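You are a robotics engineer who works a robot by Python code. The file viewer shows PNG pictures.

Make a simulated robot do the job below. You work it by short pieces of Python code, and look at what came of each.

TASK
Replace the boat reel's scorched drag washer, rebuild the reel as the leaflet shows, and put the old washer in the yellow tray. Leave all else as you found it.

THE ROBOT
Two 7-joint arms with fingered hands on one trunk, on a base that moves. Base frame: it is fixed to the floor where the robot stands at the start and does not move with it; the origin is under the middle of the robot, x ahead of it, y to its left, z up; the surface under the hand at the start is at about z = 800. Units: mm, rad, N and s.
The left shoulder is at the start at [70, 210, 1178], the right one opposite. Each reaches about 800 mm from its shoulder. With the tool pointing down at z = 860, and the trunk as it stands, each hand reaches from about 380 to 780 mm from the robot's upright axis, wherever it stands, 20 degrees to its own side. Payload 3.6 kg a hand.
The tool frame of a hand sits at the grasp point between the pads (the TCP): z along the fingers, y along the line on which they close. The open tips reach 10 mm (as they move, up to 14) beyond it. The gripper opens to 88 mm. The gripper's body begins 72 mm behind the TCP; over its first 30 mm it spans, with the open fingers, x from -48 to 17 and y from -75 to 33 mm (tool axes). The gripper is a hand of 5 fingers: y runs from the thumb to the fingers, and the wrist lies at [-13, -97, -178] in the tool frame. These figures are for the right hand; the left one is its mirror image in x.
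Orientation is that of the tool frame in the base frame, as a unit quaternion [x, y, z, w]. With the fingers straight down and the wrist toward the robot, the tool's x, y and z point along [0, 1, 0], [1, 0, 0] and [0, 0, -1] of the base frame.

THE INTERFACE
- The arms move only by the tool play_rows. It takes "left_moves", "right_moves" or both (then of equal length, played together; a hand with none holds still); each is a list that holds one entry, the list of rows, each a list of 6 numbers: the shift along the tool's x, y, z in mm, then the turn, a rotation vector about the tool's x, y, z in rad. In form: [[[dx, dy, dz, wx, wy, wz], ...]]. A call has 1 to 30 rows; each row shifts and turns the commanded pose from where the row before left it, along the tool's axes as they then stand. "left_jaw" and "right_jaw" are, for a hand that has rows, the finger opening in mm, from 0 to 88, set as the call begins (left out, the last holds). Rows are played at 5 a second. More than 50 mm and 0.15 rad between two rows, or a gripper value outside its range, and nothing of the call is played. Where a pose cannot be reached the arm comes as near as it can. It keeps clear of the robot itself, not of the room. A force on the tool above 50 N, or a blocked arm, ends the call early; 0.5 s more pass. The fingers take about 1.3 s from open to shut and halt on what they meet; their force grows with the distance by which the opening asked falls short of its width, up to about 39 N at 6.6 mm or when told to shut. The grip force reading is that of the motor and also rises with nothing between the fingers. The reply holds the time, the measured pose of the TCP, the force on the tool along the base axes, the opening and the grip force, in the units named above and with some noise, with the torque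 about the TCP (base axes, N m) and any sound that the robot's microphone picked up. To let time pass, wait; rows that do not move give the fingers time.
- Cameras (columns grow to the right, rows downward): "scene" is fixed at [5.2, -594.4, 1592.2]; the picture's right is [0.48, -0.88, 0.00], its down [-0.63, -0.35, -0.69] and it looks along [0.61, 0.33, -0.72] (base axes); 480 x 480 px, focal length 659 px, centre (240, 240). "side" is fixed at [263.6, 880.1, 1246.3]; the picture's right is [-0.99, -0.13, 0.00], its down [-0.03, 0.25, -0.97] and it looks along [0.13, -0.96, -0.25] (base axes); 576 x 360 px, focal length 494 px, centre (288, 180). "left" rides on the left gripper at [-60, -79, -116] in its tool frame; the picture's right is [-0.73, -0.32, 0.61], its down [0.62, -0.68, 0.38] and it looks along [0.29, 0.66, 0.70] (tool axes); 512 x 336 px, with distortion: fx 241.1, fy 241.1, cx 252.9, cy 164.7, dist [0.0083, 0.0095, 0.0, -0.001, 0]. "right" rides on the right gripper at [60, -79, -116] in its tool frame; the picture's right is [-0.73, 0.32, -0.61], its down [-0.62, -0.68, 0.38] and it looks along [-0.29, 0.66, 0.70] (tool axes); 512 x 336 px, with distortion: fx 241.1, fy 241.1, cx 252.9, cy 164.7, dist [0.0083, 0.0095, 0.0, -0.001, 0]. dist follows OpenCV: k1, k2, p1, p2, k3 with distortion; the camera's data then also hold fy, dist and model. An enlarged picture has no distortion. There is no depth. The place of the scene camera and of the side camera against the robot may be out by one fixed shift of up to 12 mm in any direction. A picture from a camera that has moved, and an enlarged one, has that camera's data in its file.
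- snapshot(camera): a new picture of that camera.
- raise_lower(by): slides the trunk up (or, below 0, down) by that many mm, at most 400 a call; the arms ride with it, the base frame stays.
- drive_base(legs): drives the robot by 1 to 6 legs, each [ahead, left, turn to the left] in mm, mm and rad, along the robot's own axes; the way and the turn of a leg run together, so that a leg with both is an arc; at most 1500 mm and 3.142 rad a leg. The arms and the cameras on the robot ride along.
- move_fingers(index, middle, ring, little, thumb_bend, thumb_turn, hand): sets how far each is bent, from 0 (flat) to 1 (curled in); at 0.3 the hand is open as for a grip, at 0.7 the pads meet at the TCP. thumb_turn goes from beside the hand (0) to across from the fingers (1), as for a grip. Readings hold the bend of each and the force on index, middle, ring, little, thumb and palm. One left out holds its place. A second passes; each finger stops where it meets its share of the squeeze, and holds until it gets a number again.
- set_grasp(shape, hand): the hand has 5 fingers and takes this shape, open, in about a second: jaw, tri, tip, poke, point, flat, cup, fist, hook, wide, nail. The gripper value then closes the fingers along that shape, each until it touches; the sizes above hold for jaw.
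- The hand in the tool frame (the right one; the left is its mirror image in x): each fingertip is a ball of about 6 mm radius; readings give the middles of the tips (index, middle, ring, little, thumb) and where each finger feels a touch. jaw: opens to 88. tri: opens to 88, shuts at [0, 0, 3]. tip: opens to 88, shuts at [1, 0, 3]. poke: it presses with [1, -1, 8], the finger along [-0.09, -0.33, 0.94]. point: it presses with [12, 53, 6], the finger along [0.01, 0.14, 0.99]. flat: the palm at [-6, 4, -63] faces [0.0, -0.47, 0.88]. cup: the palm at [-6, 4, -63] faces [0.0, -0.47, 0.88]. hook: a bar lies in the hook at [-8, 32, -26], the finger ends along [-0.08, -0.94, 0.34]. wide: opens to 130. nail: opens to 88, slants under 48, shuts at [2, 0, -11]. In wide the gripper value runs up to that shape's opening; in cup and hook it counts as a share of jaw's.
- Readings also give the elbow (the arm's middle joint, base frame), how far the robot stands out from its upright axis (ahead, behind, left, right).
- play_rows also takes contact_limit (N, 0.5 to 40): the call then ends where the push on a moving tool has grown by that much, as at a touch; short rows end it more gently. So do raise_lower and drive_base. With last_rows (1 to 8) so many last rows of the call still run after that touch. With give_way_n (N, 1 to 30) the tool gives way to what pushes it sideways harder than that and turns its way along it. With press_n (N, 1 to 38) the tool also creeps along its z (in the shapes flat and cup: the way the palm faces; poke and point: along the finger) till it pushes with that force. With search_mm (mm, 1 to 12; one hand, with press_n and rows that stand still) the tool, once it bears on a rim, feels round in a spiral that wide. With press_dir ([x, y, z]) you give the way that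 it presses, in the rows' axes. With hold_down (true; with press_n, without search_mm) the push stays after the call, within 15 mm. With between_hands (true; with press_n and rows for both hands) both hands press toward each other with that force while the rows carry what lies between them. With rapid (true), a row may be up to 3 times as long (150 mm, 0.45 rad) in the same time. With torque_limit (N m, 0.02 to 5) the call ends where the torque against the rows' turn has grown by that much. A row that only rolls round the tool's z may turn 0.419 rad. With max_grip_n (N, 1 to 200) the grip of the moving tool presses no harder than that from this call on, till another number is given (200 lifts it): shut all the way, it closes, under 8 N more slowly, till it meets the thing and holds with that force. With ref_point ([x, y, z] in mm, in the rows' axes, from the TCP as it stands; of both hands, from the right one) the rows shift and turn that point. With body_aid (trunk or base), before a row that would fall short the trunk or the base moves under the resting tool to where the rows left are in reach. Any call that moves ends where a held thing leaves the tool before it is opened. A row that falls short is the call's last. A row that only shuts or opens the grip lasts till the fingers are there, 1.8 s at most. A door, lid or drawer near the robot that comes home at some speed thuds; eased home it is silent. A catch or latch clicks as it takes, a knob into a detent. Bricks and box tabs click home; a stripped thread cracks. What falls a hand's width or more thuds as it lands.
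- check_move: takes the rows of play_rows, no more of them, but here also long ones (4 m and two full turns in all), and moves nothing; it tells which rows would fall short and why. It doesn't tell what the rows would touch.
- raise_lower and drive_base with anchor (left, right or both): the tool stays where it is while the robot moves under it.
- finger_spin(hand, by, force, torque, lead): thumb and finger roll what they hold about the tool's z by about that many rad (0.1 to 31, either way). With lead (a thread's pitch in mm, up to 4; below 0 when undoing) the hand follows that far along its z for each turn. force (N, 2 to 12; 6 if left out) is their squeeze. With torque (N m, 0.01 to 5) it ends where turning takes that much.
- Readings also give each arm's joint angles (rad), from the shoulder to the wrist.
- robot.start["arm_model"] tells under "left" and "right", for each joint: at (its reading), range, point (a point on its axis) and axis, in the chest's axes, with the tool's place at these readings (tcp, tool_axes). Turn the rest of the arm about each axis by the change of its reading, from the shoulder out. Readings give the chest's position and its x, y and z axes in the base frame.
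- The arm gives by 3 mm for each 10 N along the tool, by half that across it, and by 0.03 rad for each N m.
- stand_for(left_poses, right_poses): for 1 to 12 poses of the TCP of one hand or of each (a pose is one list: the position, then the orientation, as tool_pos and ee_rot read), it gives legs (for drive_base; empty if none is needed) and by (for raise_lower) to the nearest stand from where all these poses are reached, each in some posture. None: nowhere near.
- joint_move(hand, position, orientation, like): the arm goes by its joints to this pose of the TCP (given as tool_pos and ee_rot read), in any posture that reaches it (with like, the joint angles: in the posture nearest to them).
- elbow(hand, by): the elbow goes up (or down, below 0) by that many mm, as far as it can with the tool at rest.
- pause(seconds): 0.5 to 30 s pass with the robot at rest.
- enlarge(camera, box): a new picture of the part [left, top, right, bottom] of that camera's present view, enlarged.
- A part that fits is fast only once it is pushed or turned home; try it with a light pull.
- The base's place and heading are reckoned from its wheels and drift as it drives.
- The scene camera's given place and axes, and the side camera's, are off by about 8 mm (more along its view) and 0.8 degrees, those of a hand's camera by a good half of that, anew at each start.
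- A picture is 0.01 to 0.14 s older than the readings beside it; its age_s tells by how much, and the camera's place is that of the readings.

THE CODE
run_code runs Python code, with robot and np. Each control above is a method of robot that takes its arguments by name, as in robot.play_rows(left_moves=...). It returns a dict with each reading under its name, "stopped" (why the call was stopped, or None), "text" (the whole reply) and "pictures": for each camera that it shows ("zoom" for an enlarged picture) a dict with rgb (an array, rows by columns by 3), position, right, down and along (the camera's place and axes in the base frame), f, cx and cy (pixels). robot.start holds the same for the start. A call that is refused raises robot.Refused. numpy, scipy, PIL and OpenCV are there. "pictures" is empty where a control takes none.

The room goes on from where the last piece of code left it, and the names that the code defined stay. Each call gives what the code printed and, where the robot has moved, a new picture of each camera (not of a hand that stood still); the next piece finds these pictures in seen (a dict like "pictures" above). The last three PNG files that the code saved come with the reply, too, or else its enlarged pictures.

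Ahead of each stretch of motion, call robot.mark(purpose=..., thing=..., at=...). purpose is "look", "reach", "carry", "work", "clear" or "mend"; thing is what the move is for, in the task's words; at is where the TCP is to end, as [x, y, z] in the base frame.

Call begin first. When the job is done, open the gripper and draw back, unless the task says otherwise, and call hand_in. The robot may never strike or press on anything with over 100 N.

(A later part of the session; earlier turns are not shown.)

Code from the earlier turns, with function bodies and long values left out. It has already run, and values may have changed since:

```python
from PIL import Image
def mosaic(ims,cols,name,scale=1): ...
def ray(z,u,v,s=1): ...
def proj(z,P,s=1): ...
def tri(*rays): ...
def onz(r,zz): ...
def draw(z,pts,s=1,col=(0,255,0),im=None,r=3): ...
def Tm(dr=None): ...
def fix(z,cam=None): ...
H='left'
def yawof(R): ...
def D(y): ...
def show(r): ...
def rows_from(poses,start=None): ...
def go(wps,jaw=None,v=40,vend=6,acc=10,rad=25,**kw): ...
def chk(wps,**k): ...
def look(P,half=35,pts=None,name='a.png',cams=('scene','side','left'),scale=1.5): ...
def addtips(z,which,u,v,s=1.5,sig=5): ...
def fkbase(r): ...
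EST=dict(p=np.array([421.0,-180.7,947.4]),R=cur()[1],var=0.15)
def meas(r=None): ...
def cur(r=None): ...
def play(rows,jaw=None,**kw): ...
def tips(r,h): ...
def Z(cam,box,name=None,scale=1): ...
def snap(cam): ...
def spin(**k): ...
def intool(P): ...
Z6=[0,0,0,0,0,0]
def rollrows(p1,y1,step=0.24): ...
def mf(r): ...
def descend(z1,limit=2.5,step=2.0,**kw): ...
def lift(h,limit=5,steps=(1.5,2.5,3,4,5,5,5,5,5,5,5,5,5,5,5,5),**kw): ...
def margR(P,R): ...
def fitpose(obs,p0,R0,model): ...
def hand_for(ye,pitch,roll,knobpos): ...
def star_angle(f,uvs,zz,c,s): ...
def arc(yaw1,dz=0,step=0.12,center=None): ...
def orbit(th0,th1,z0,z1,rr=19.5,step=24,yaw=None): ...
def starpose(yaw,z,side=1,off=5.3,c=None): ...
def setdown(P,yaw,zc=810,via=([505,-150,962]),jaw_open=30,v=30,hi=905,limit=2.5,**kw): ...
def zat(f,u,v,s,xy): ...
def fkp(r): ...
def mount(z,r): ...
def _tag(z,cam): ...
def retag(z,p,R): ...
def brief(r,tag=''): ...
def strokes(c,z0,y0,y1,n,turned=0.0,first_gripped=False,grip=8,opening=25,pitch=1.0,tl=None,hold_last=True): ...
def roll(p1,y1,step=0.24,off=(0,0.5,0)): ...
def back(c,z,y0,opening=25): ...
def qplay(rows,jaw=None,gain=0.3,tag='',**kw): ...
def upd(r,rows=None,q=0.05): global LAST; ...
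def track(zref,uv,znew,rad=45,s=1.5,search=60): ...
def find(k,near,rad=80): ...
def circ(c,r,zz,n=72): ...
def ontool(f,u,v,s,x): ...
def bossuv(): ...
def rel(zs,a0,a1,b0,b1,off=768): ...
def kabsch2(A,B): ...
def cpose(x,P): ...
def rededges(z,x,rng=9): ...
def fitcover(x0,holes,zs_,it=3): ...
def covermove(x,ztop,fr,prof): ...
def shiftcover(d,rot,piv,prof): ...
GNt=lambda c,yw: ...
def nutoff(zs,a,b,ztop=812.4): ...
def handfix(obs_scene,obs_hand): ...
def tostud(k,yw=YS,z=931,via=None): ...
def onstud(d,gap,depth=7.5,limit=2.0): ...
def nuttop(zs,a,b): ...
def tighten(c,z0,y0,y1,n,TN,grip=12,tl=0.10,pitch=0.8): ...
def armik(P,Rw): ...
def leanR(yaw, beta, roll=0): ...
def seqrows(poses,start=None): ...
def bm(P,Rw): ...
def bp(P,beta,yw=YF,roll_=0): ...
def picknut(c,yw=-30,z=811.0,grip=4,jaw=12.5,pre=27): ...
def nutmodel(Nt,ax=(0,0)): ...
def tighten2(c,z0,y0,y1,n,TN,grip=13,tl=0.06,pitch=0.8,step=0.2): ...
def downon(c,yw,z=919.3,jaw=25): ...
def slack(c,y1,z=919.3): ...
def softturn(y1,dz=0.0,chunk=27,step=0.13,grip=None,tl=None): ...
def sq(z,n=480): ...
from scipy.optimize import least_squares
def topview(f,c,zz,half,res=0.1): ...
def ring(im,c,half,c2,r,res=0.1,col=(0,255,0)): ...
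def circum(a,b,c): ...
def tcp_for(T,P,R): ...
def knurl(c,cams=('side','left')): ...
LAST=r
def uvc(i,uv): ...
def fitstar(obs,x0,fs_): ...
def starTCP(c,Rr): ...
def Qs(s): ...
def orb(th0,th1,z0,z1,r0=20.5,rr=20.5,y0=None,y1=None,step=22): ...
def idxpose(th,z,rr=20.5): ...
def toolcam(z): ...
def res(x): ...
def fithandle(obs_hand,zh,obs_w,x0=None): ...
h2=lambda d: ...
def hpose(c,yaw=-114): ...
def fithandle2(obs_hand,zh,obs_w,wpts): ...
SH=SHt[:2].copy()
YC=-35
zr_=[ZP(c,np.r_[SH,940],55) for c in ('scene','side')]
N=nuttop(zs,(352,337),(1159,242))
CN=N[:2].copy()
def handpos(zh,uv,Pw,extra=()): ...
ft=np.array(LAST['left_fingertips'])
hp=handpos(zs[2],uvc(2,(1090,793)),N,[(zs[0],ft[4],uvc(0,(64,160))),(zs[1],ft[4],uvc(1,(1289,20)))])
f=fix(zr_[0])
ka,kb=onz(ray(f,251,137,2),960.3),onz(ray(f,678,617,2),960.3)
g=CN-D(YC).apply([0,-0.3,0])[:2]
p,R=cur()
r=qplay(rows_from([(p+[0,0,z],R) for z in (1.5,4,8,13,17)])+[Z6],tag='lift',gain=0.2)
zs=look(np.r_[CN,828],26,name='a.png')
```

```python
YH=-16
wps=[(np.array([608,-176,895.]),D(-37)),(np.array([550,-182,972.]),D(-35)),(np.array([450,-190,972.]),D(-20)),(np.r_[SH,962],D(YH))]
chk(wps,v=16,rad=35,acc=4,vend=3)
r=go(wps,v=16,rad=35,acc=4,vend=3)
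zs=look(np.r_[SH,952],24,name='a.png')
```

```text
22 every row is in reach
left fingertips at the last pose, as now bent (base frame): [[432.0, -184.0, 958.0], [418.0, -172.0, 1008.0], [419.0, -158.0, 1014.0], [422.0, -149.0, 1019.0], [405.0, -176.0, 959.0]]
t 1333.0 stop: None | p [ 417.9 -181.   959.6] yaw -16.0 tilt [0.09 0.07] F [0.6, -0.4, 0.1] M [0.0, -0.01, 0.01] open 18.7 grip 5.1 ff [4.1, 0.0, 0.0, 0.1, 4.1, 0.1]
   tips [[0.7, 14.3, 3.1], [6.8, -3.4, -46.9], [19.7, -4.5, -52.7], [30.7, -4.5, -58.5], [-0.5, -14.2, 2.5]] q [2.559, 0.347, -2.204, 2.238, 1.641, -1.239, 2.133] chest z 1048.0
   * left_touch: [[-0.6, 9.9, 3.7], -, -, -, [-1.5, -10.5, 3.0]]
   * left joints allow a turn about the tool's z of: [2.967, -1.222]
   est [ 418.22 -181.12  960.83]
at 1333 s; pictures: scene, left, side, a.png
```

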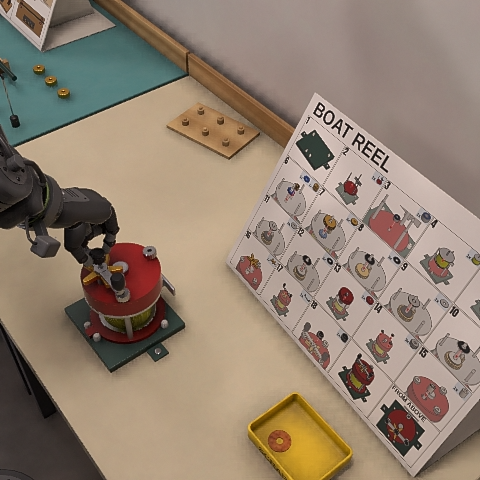

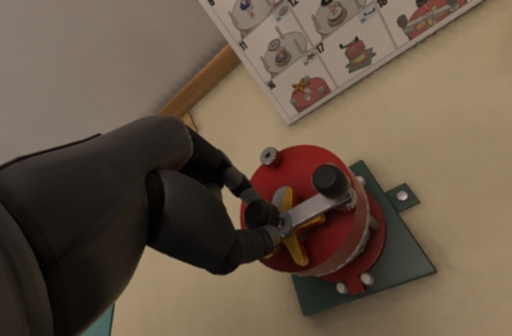

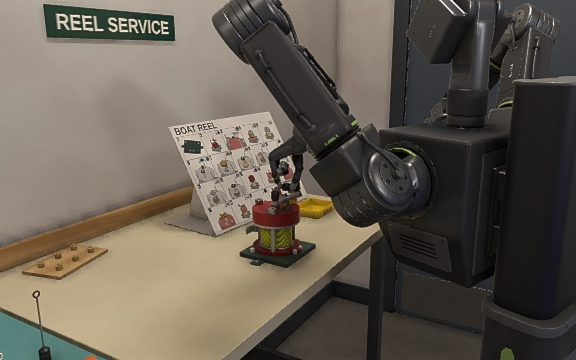

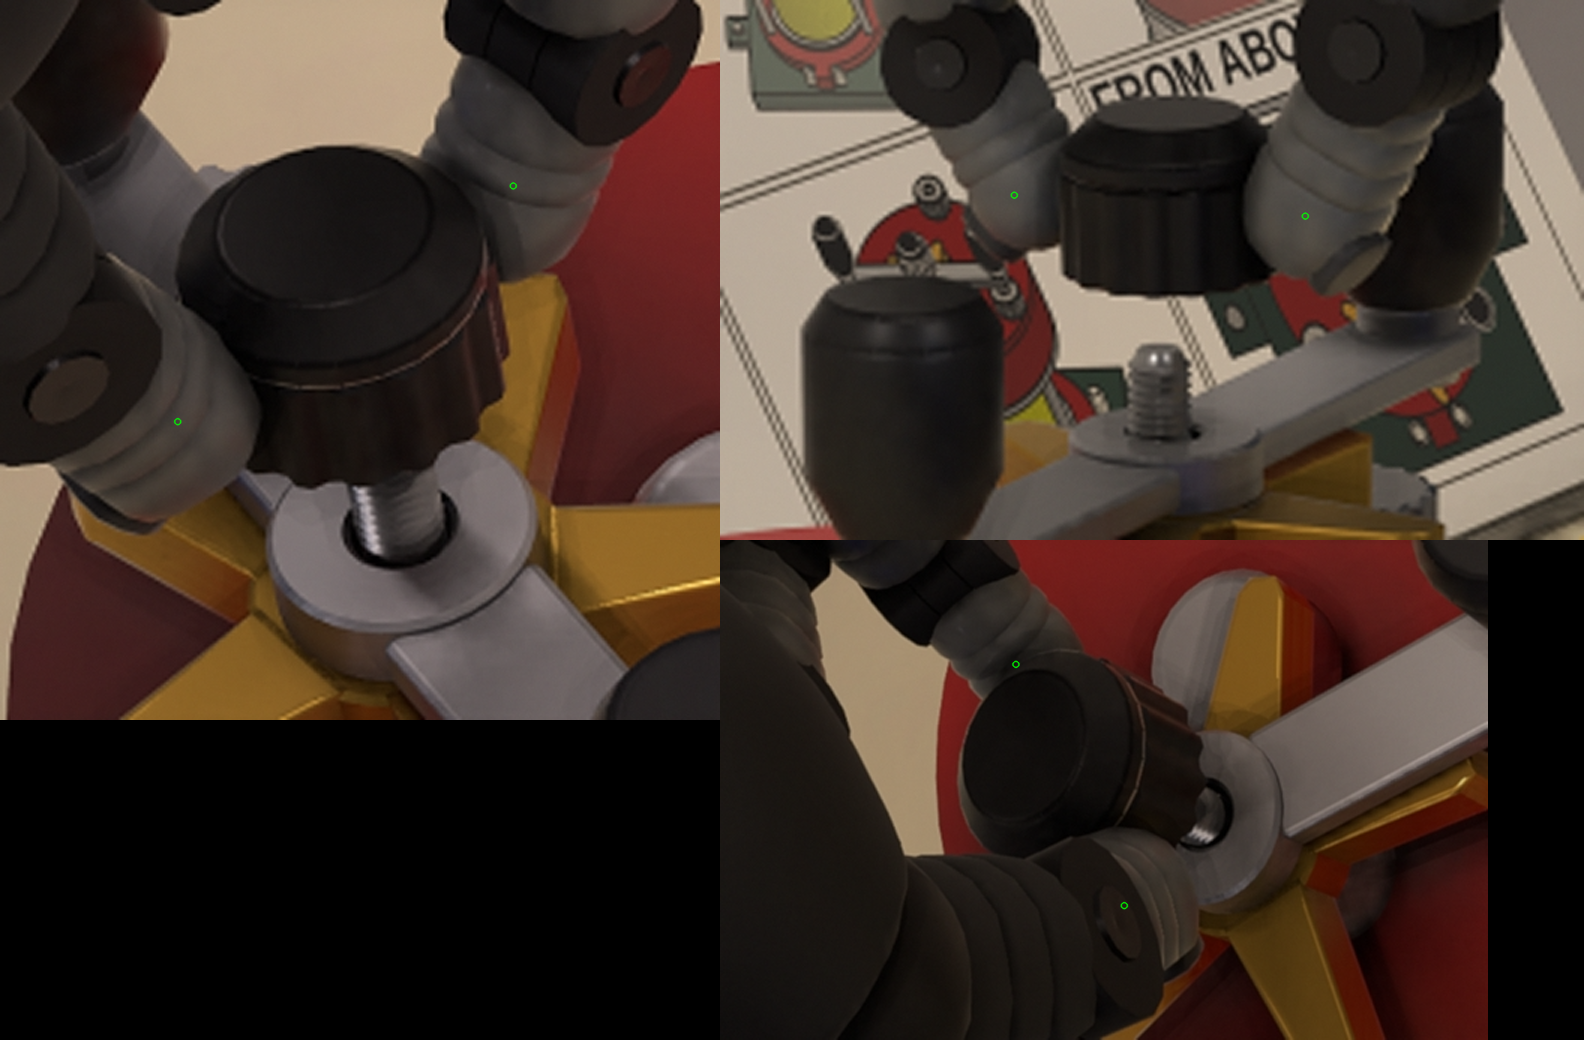

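```python
N=nuttop(zs,(326,226),(1165,113));print(tri(ray(fix(zs[0]),401,527,1.5),ray(fix(zs[1]),1163-720,431,1.5)))
o,d=ray(fix(zs[1]),1158-720,349,1.5);print(o+d*(-181.25-o[1])/d[1])
pts=np.vstack([circ(N,7,N[2],24),circ(N,10.2,N[2]-14.8,24),circ(N,10.2,N[2]-4.3,24)])
mosaic([draw(fix(zs[0]),pts,1.5),draw(fix(zs[1]),pts,1.5)],2,'a.png')
```

```text
[ 417.63 -181.5   966.63] [0.15, 0.15]
(array([ 417.99, -181.77,  936.24]), [0.12, 0.12])
[ 418.46 -181.25  944.3 ]
at 1333 s; pictures: a.png
```

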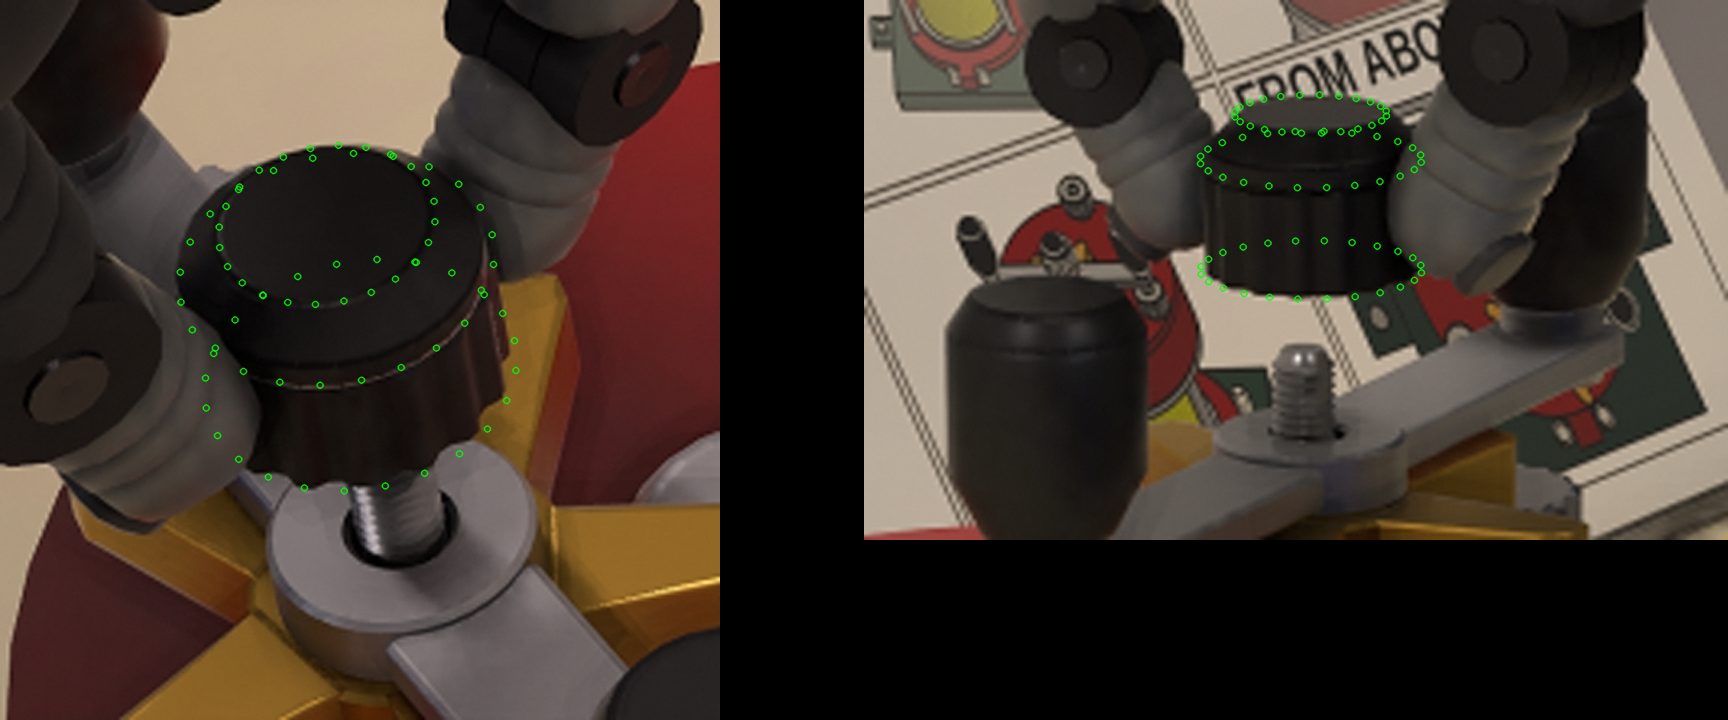

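```python
SH=np.array([418.5,-181.25])
r=onstud(SH-N[:2],7.5,depth=5.4,limit=2.0)
zs=look(np.r_[SH,946],24,name='a.png')
```

```text
t 1335.5 stop: stopped in row 9 (left hand): the force on the tool changed by as much as was asked; the commanded pose now lies on the row's line, as far along as the tool got | p [ 419.9 -180.3  949.9] yaw -16.0 tilt [0.09 0.07] F [0.6, -1.3, -0.2] M [-0.03, -0.04, 0.02] open 17.2 grip 5.6 ff [4.7, 0.0, 0.0, 0.1, 3.5, 0.0]
   tips [[-1.1, 12.7, 3.8], [6.8, -3.4, -46.9], [19.7, -4.5, -52.7], [30.7, -4.5, -58.5], [-0.5, -14.2, 2.5]] q [2.538, 0.342, -2.218, 2.25, 1.607, -1.229, 2.162] chest z 1048.0
   * left_touch: [[-0.5, 9.8, 3.0], -, -, -, [-0.6, -10.5, 1.7]]
   * left joints allow a turn about the tool's z of: [3.142, -1.222]
   * stopped in row 9 (left hand): the force on the tool changed by as much as was asked; the commanded pose now lies on the row's line, as far along as the tool got
   est [ 419.9 -180.3  949.9]
at 1335 s; pictures: scene, left, side, a.png
```

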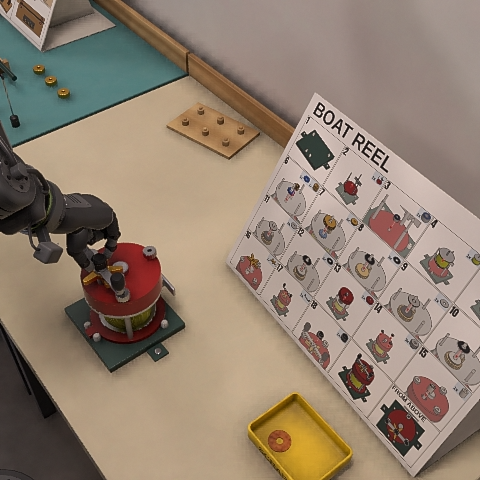

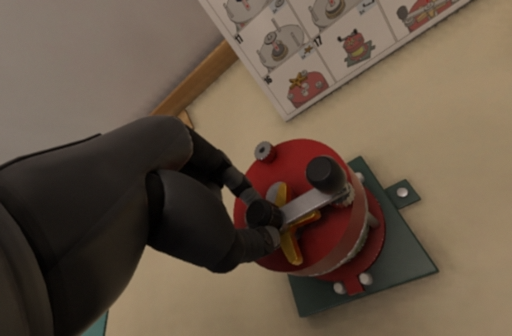

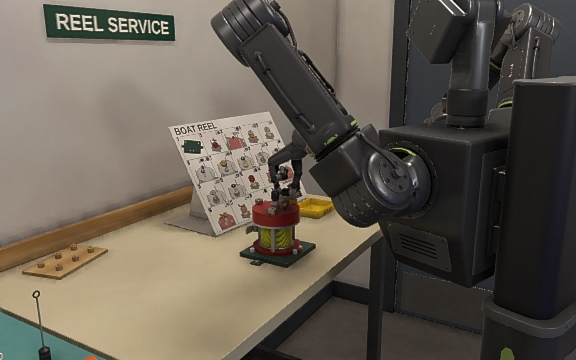

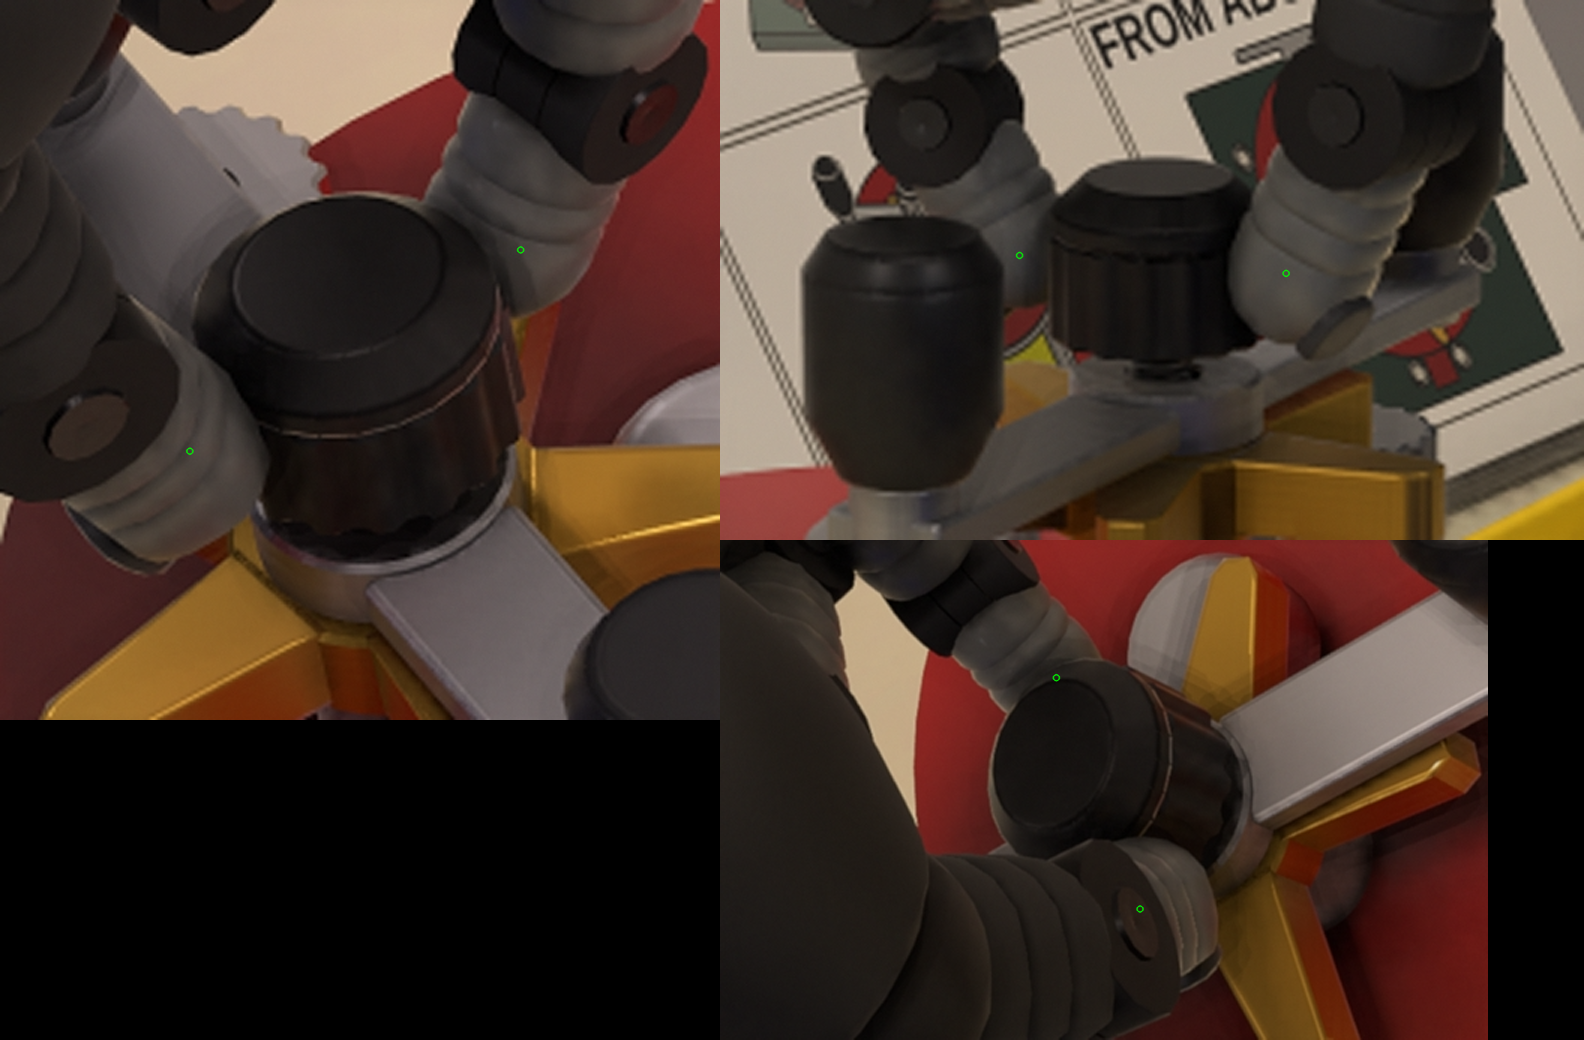

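```python
N=nuttop(zs,(340,275),(1156,177))
T=onz(ray(toolcam(zs[2]),*uvc(2,(1052,752))),-4.6);print('cap top in tool',T)
m,Rm=meas();EST['p']=N-Rm.apply(T);print(EST['p'],m)
robot.mark(purpose='work',thing='cap nut',at=[*map(float,SH),947.])
p,R=cur();ZC=p[2]
r=qplay(roll([*SH,ZC-0.6],-40,step=0.13,off=(T[0],T[1],0))+[Z6],tag='start',gain=0,torque_limit=0.08)
if not r['stopped'] and np.linalg.norm(mf(r)[:2])<3:
    r=qplay(roll([*SH,ZC-0.8],-90,step=0.2,off=(T[0],T[1],0))+[Z6,Z6],tag='turn',gain=0,torque_limit=0.08)
print(r['left_fingertips'])
zs=look(np.r_[SH,950],32,name='a.png')
```

```text
[ 418.56 -181.32  954.92] [0.06, 0.06]
cap top in tool [-1.82 -0.25 -4.6 ]
[ 419.31 -179.64  950.33] [ 419.9 -180.3  949.9]
start t 1337.2 p [ 420.3 -179.8  948.7] yaw -40 F [-1.3  0.   1.3] Mz 0.05 open 17.2 ff [4.1, 0.1, 4.7]  
turn t 1339.0 p [ 419.5 -182.1  950. ] yaw -90 F [-1.31  1.23 -0.83] Mz 0.03 open 17.3 ff [3.6, 0.1, 4.9]  
[[0.4, 12.9, 3.3], [6.8, -3.4, -46.9], [19.7, -4.5, -52.7], [30.7, -4.5, -58.5], [-0.5, -14.2, 2.5]]
at 1339 s; pictures: scene, left, side, a.png
```

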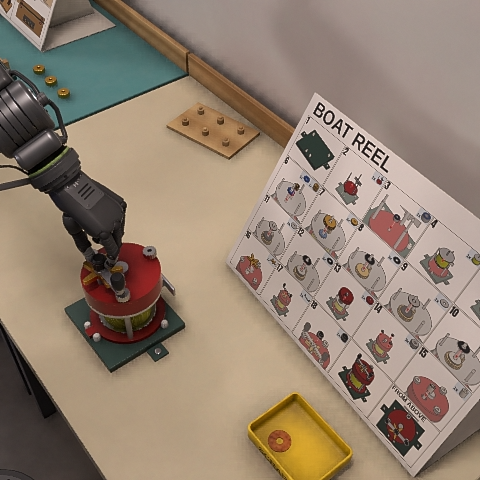

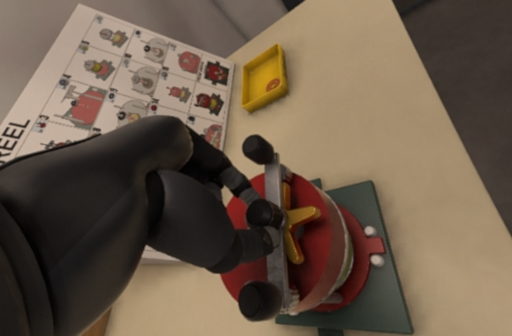

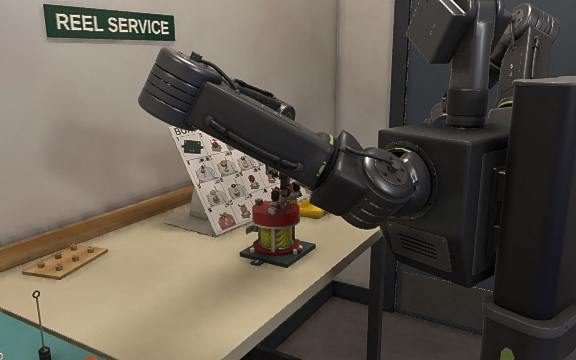

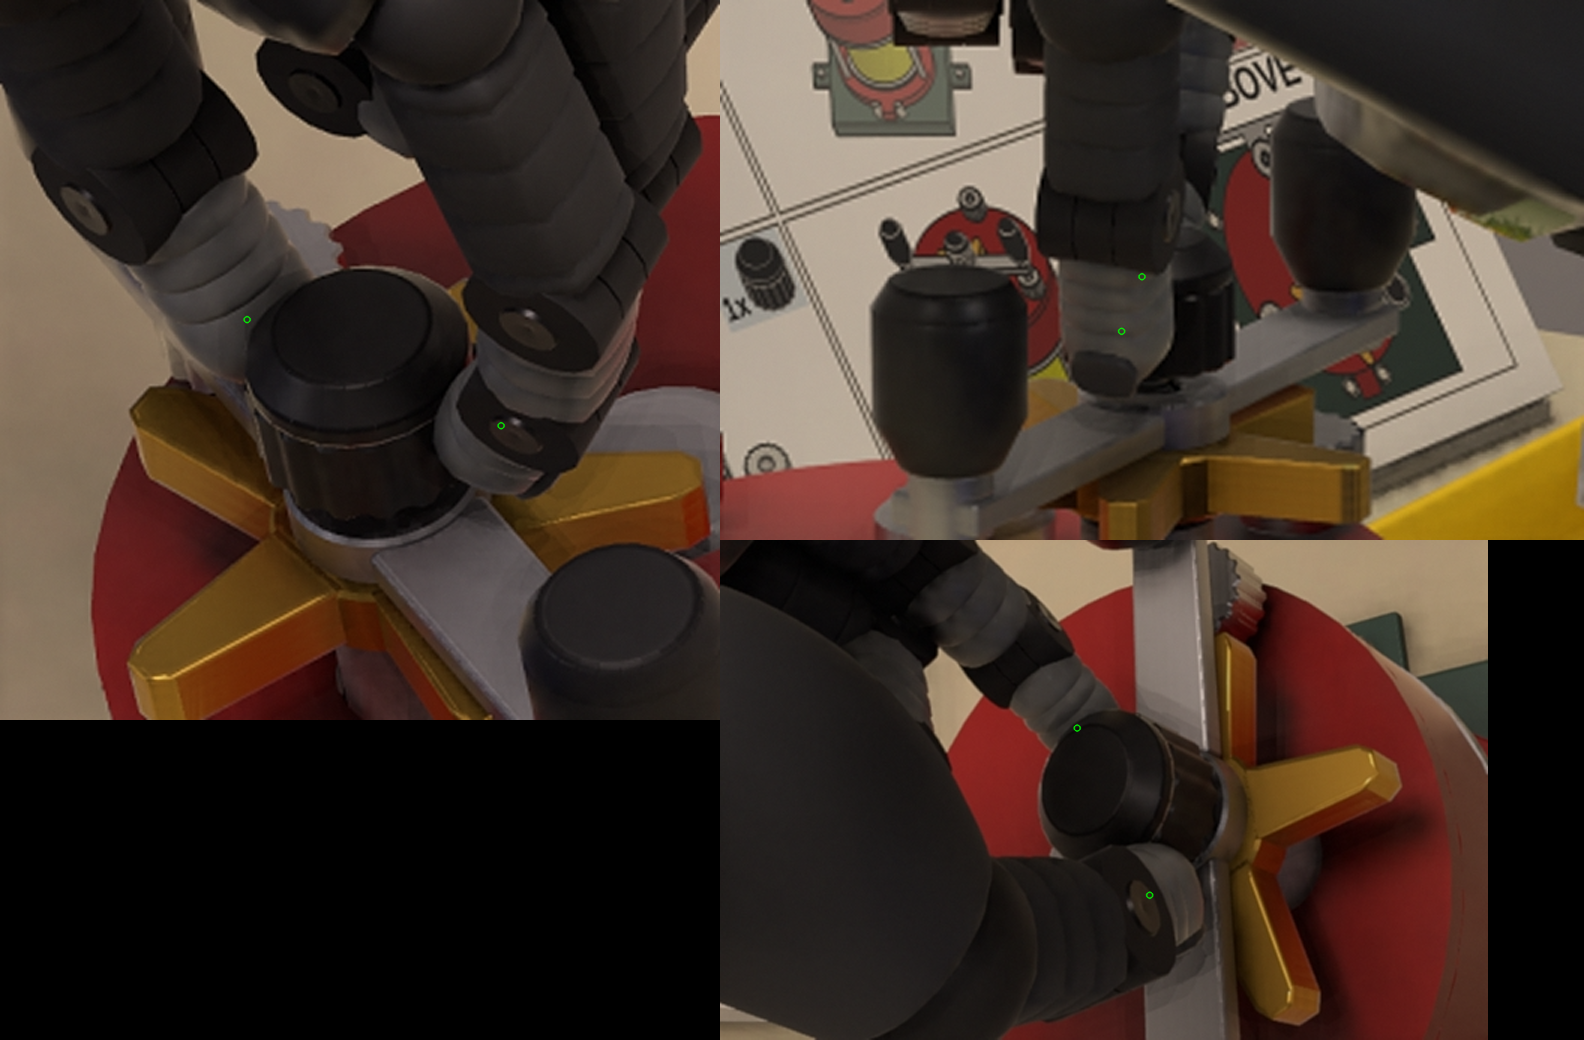

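```python
r=qplay([Z6,Z6,Z6,[0,0,-1.5,0,0,0]],jaw=28,tag='open')
p,R=cur()
r=go([(np.r_[SH,p[2]+8],D(-80)),(np.r_[SH,969],D(-22))],v=20,rad=6,w=0.14,acc=14,vend=8)
r=robot.set_grasp(shape='tri',hand=H);LAST=r;print(r['left_fingertips'])
zs=look(np.r_[SH,948],24,name='a.png')
```

```text
open t 1341.1 p [ 419.9 -183.3  951. ] yaw -90 F [ 0.7 -0.1 -0.6] Mz 0.0 open 28.6 ff [0.0, 0.0, 0.0]  
t 1343.8 stop: None | p [ 417.6 -182.3  967.6] yaw -22.2 tilt [-0.1  -0.06] F [-0.5, 0.2, 0.3] M [0.02, 0.0, -0.02] open 28.5 grip 0.0 ff [0.0, 0.0, 0.1, 0.0, 0.0, 0.0]
   tips [[-0.6, 20.3, 2.4], [8.4, -2.5, -40.2], [21.0, -5.7, -46.6], [31.1, -6.5, -51.9], [0.4, -19.8, 3.0]] q [2.529, 0.421, -2.155, 2.253, 1.592, -1.255, 2.03] chest z 1048.3
   * left joints allow a turn about the tool's z of: [2.793, -1.222]
   est [ 418.24 -181.55  968.6 ]
[[-6.5, 50.0, 2.3], [7.5, 46.5, 4.1], [21.0, -5.7, -46.6], [31.1, -6.5, -51.9], [-0.3, -49.6, 0.9]]
at 1345 s; pictures: scene, left, side, a.png
```

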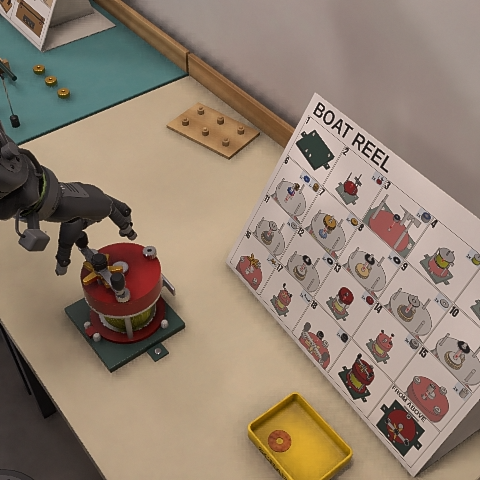

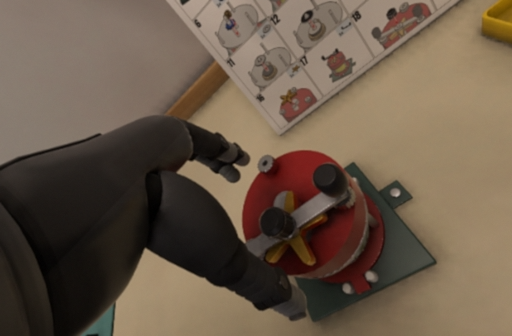

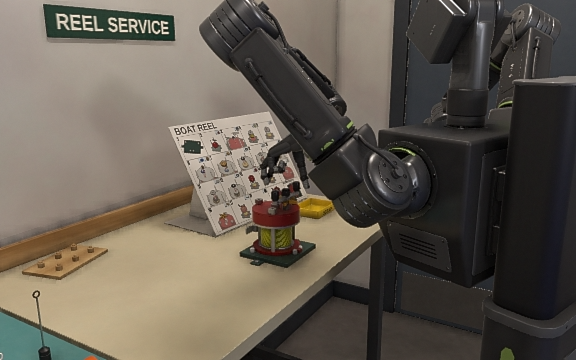

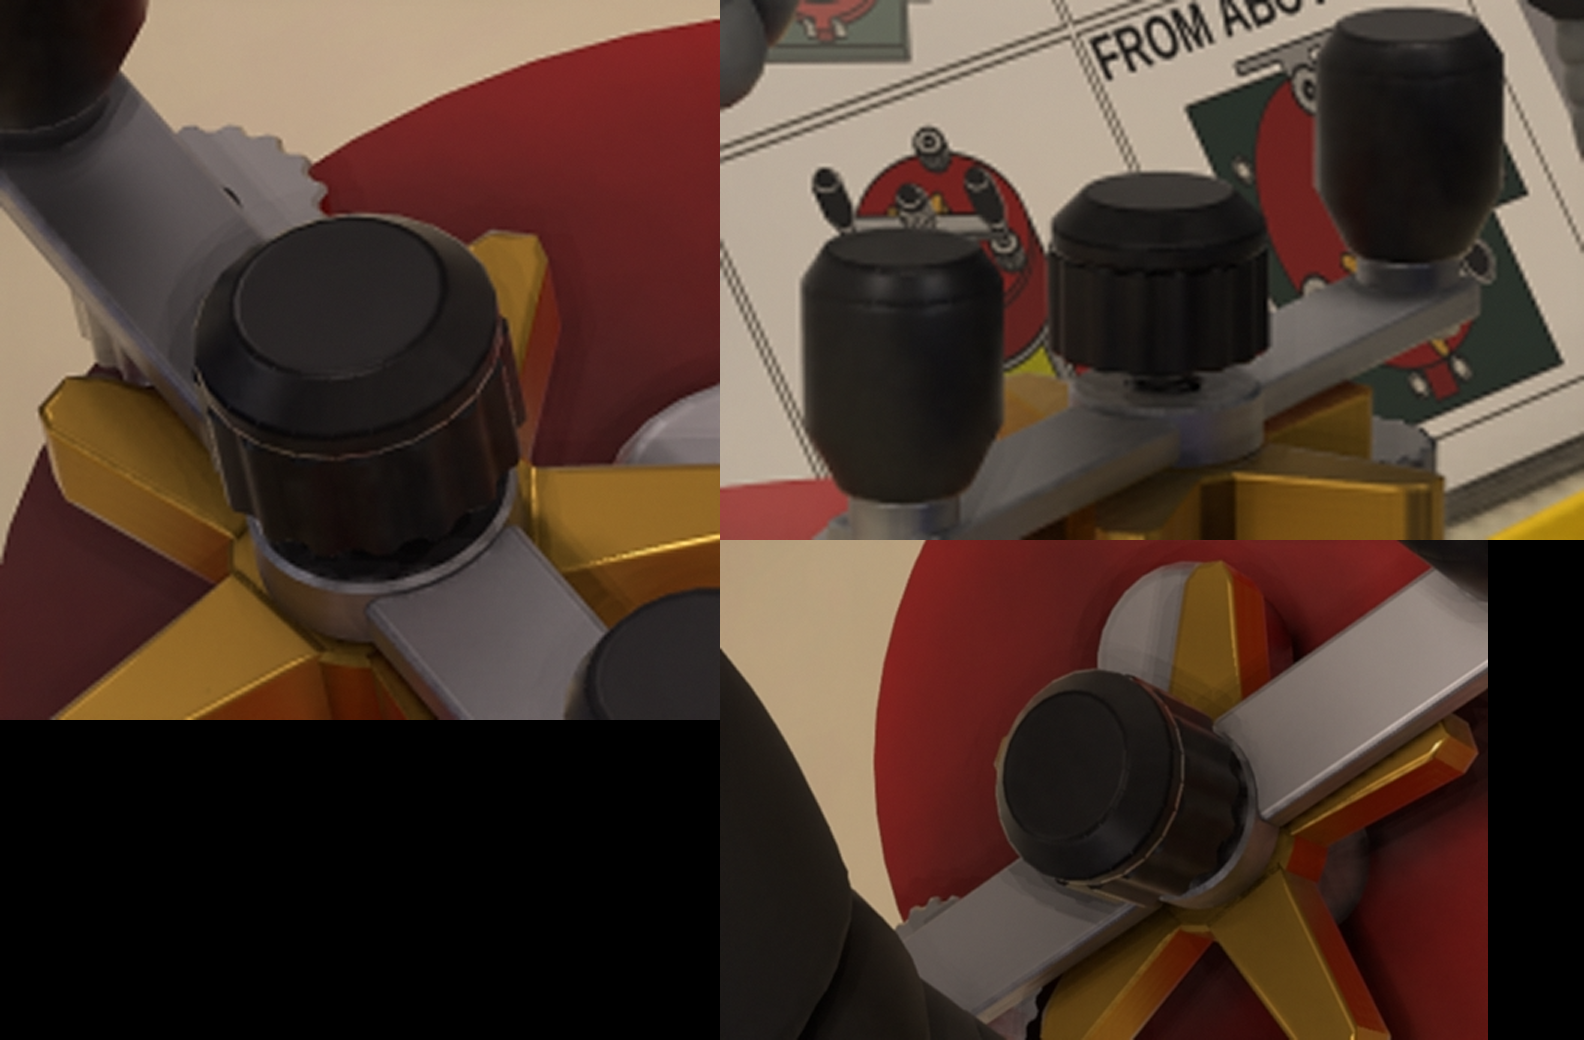

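```python
N=nuttop(zs,(341,296),(1157,190));SH=N[:2].copy()
hp=handpos(zs[2],uvc(2,(1066,766)),N)
EST['p']=0.5*EST['p']+0.5*hp
Z0=N[2]-3.4
p,R=cur();g=GNt(SH,12);y0=yawof(R)
r=qplay(rows_from([(np.r_[p[:2]+(g-p[:2])*s,p[2]+(Z0-p[2])*t],D(y0+(12-y0)*s)) for s,t in ((0.12,0.0),(0.33,0.03),(0.56,0.1),(0.79,0.22),(0.95,0.42),(1,0.63),(1,0.81),(1,0.94),(1,1))]),jaw=27,tag='down',gain=0.2,contact_limit=4)
if not r['stopped']:
    TN=strokes(SH,Z0,12,-90,2,0,grip=8,opening=27,pitch=1.0,tl=0.08,hold_last=False);print(TN)
zs=look(np.r_[SH,948],30,name='a.png')
```

```text
[ 418.5  -181.41  954.83] [0.03, 0.03]
hand [ 418.28 -181.04  968.23] shift [0.48 1.36 0.63] res [-0.1  0.1]
down t 1347.0 p [ 418.8 -183.4  952.1] yaw 12 F [ 0.1 -0.9 -0.6] Mz 0.01 open 28.5 ff [0.1, 0.0, 0.0]  
turn t 1350.4 p [ 419.6 -181.8  950.9] yaw -90 F [-3.24  1.06  0.45] Mz 0.02 open 15.8 ff [3.1, 2.9, 7.0]  
back t 1353.4 p [ 417.6 -181.   950.8] yaw 12 F [-0.2  0.   0.7] Mz -0.01 open 27.5 ff [0.0, 0.1, 0.1]  
turn t 1356.4 p [ 419.3 -179.7  951.3] yaw -90 F [ 1.37 -2.47  0.11] Mz 0.05 open 13.2 ff [3.8, 5.3, 5.6]  
back t 1359.2 p [ 417.8 -182.3  950. ] yaw 12 F [0.4 0.  0.1] Mz -0.03 open 27.1 ff [0.0, 0.0, 0.0]  
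-204.08062750839196
at 1359 s; pictures: scene, left, side, a.png
```

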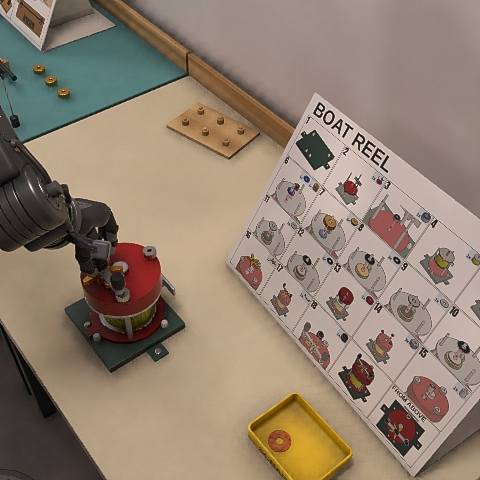

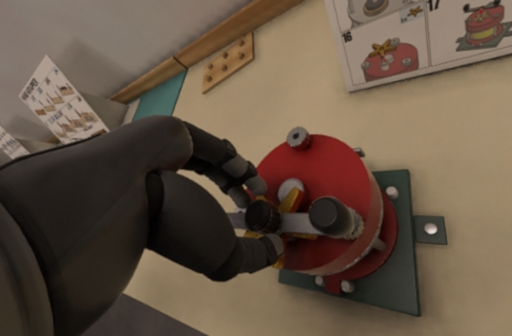

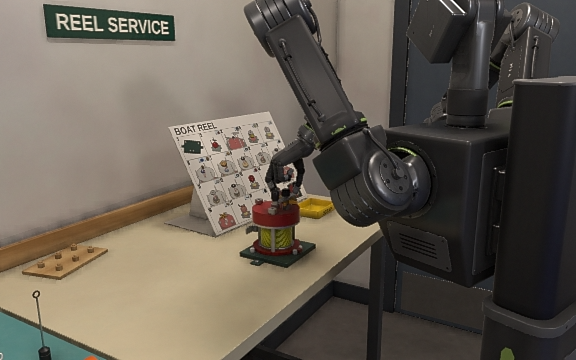

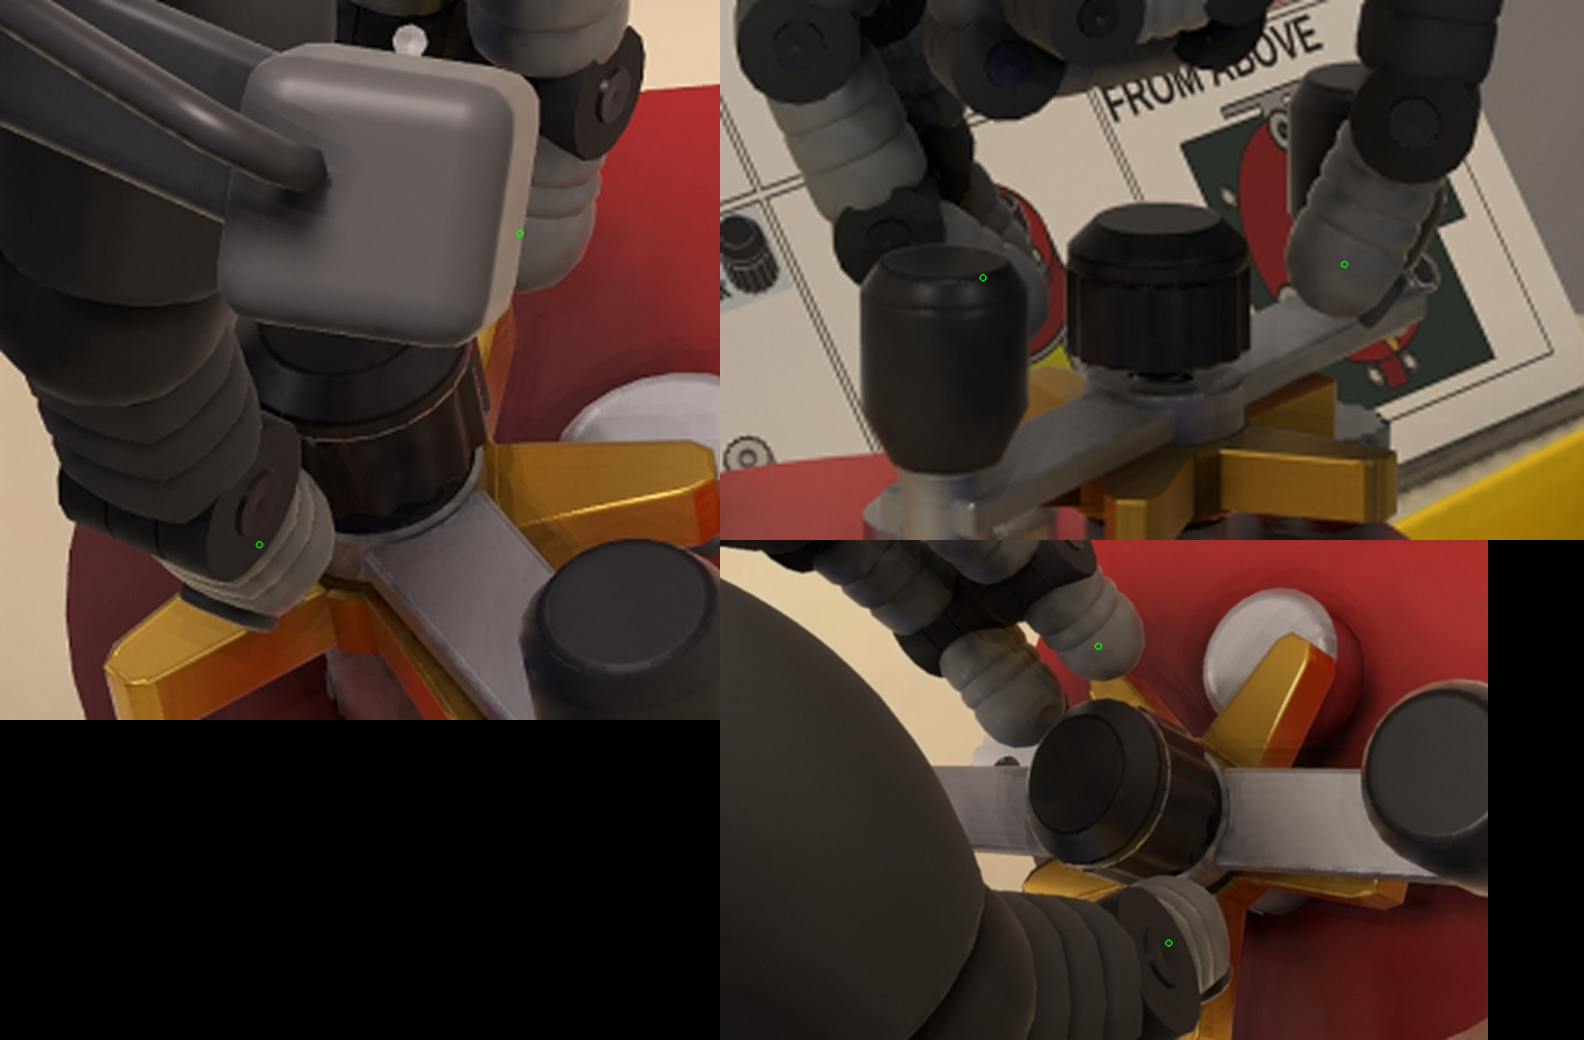

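```python
def capz(z,uv):
    o,d=ray(fix(z),uv[0]-720,uv[1],1.5);return o+d*(SH[1]-o[1])/d[1]
print(capz(zs[1],(1156,219)))
if capz(zs[1],(1156,219))[2]<954.6:
    TN=strokes(SH,Z0,12,-90,6,TN,grip=8,opening=27,pitch=1.0,tl=0.08,hold_last=False);print(TN)
zs=look(np.r_[SH,948],30,name='a.png')
```

```text
[ 418.55 -181.41  954.2 ]
turn t 1362.6 p [ 418.8 -180.4  951.3] yaw -90 F [-0.11 -0.47  0.07] Mz 0.03 open 13.1 ff [3.9, 4.5, 7.2]  
back t 1365.5 p [ 418.  -181.5  951.2] yaw 12 F [ 0.4 -0.9 -0.3] Mz 0.0 open 25.7 ff [0.0, 0.0, 0.0]  
turn t 1368.9 p [ 418.7 -181.8  951.3] yaw -90 F [ 1.57 -2.74  0.39] Mz 0.03 open 13.9 ff [4.9, 4.8, 5.8]  
back t 1371.6 p [ 419.2 -180.1  950.2] yaw 12 F [-1.   0.6 -0.2] Mz 0.0 open 27.6 ff [0.0, 0.0, 0.0]  
turn t 1375.2 p [ 419.3 -180.1  949.9] yaw -90 F [ 3.43 -1.96 -0.17] Mz 0.02 open 13.0 ff [4.3, 5.8, 6.3]  
back t 1378.2 p [ 416.4 -181.7  951.8] yaw 12 F [-0.3  0.4  0.3] Mz 0.02 open 26.5 ff [0.0, 0.0, 0.0]  
turn t 1381.7 p [ 418.2 -181.9  949.1] yaw -90 F [2.11 0.87 2.07] Mz -0.01 open 14.5 ff [2.6, 4.8, 7.1]  
back t 1384.5 p [ 418.1 -180.5  947.3] yaw 12 F [ 0.2 -0.8  0.2] Mz -0.02 open 26.9 ff [0.0, 0.0, 0.1]  
turn t 1387.7 p [ 418.5 -180.3  947.3] yaw -90 F [ 2.35 -2.73  0.17] Mz 0.04 open 12.9 ff [3.5, 6.5, 6.6]  
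back t 1390.6 p [ 417.7 -180.1  951.3] yaw 12 F [-0.6 -0.4  0.2] Mz 0.03 open 26.3 ff [0.0, 0.1, 0.0]  
turn t 1393.8 p [ 418.4 -181.   948.9] yaw -90 F [ 0.01 -0.22  1.71] Mz 0.04 open 13.0 ff [4.1, 3.9, 6.9]  
back t 1397.2 p [ 416.3 -181.4  948.9] yaw 12 F [ 0.3  0.7 -0.8] Mz -0.02 open 27.9 ff [0.0, 0.1, 0.0]  
-816.4648483253306
at 1397 s; pictures: scene, side, a.png
```

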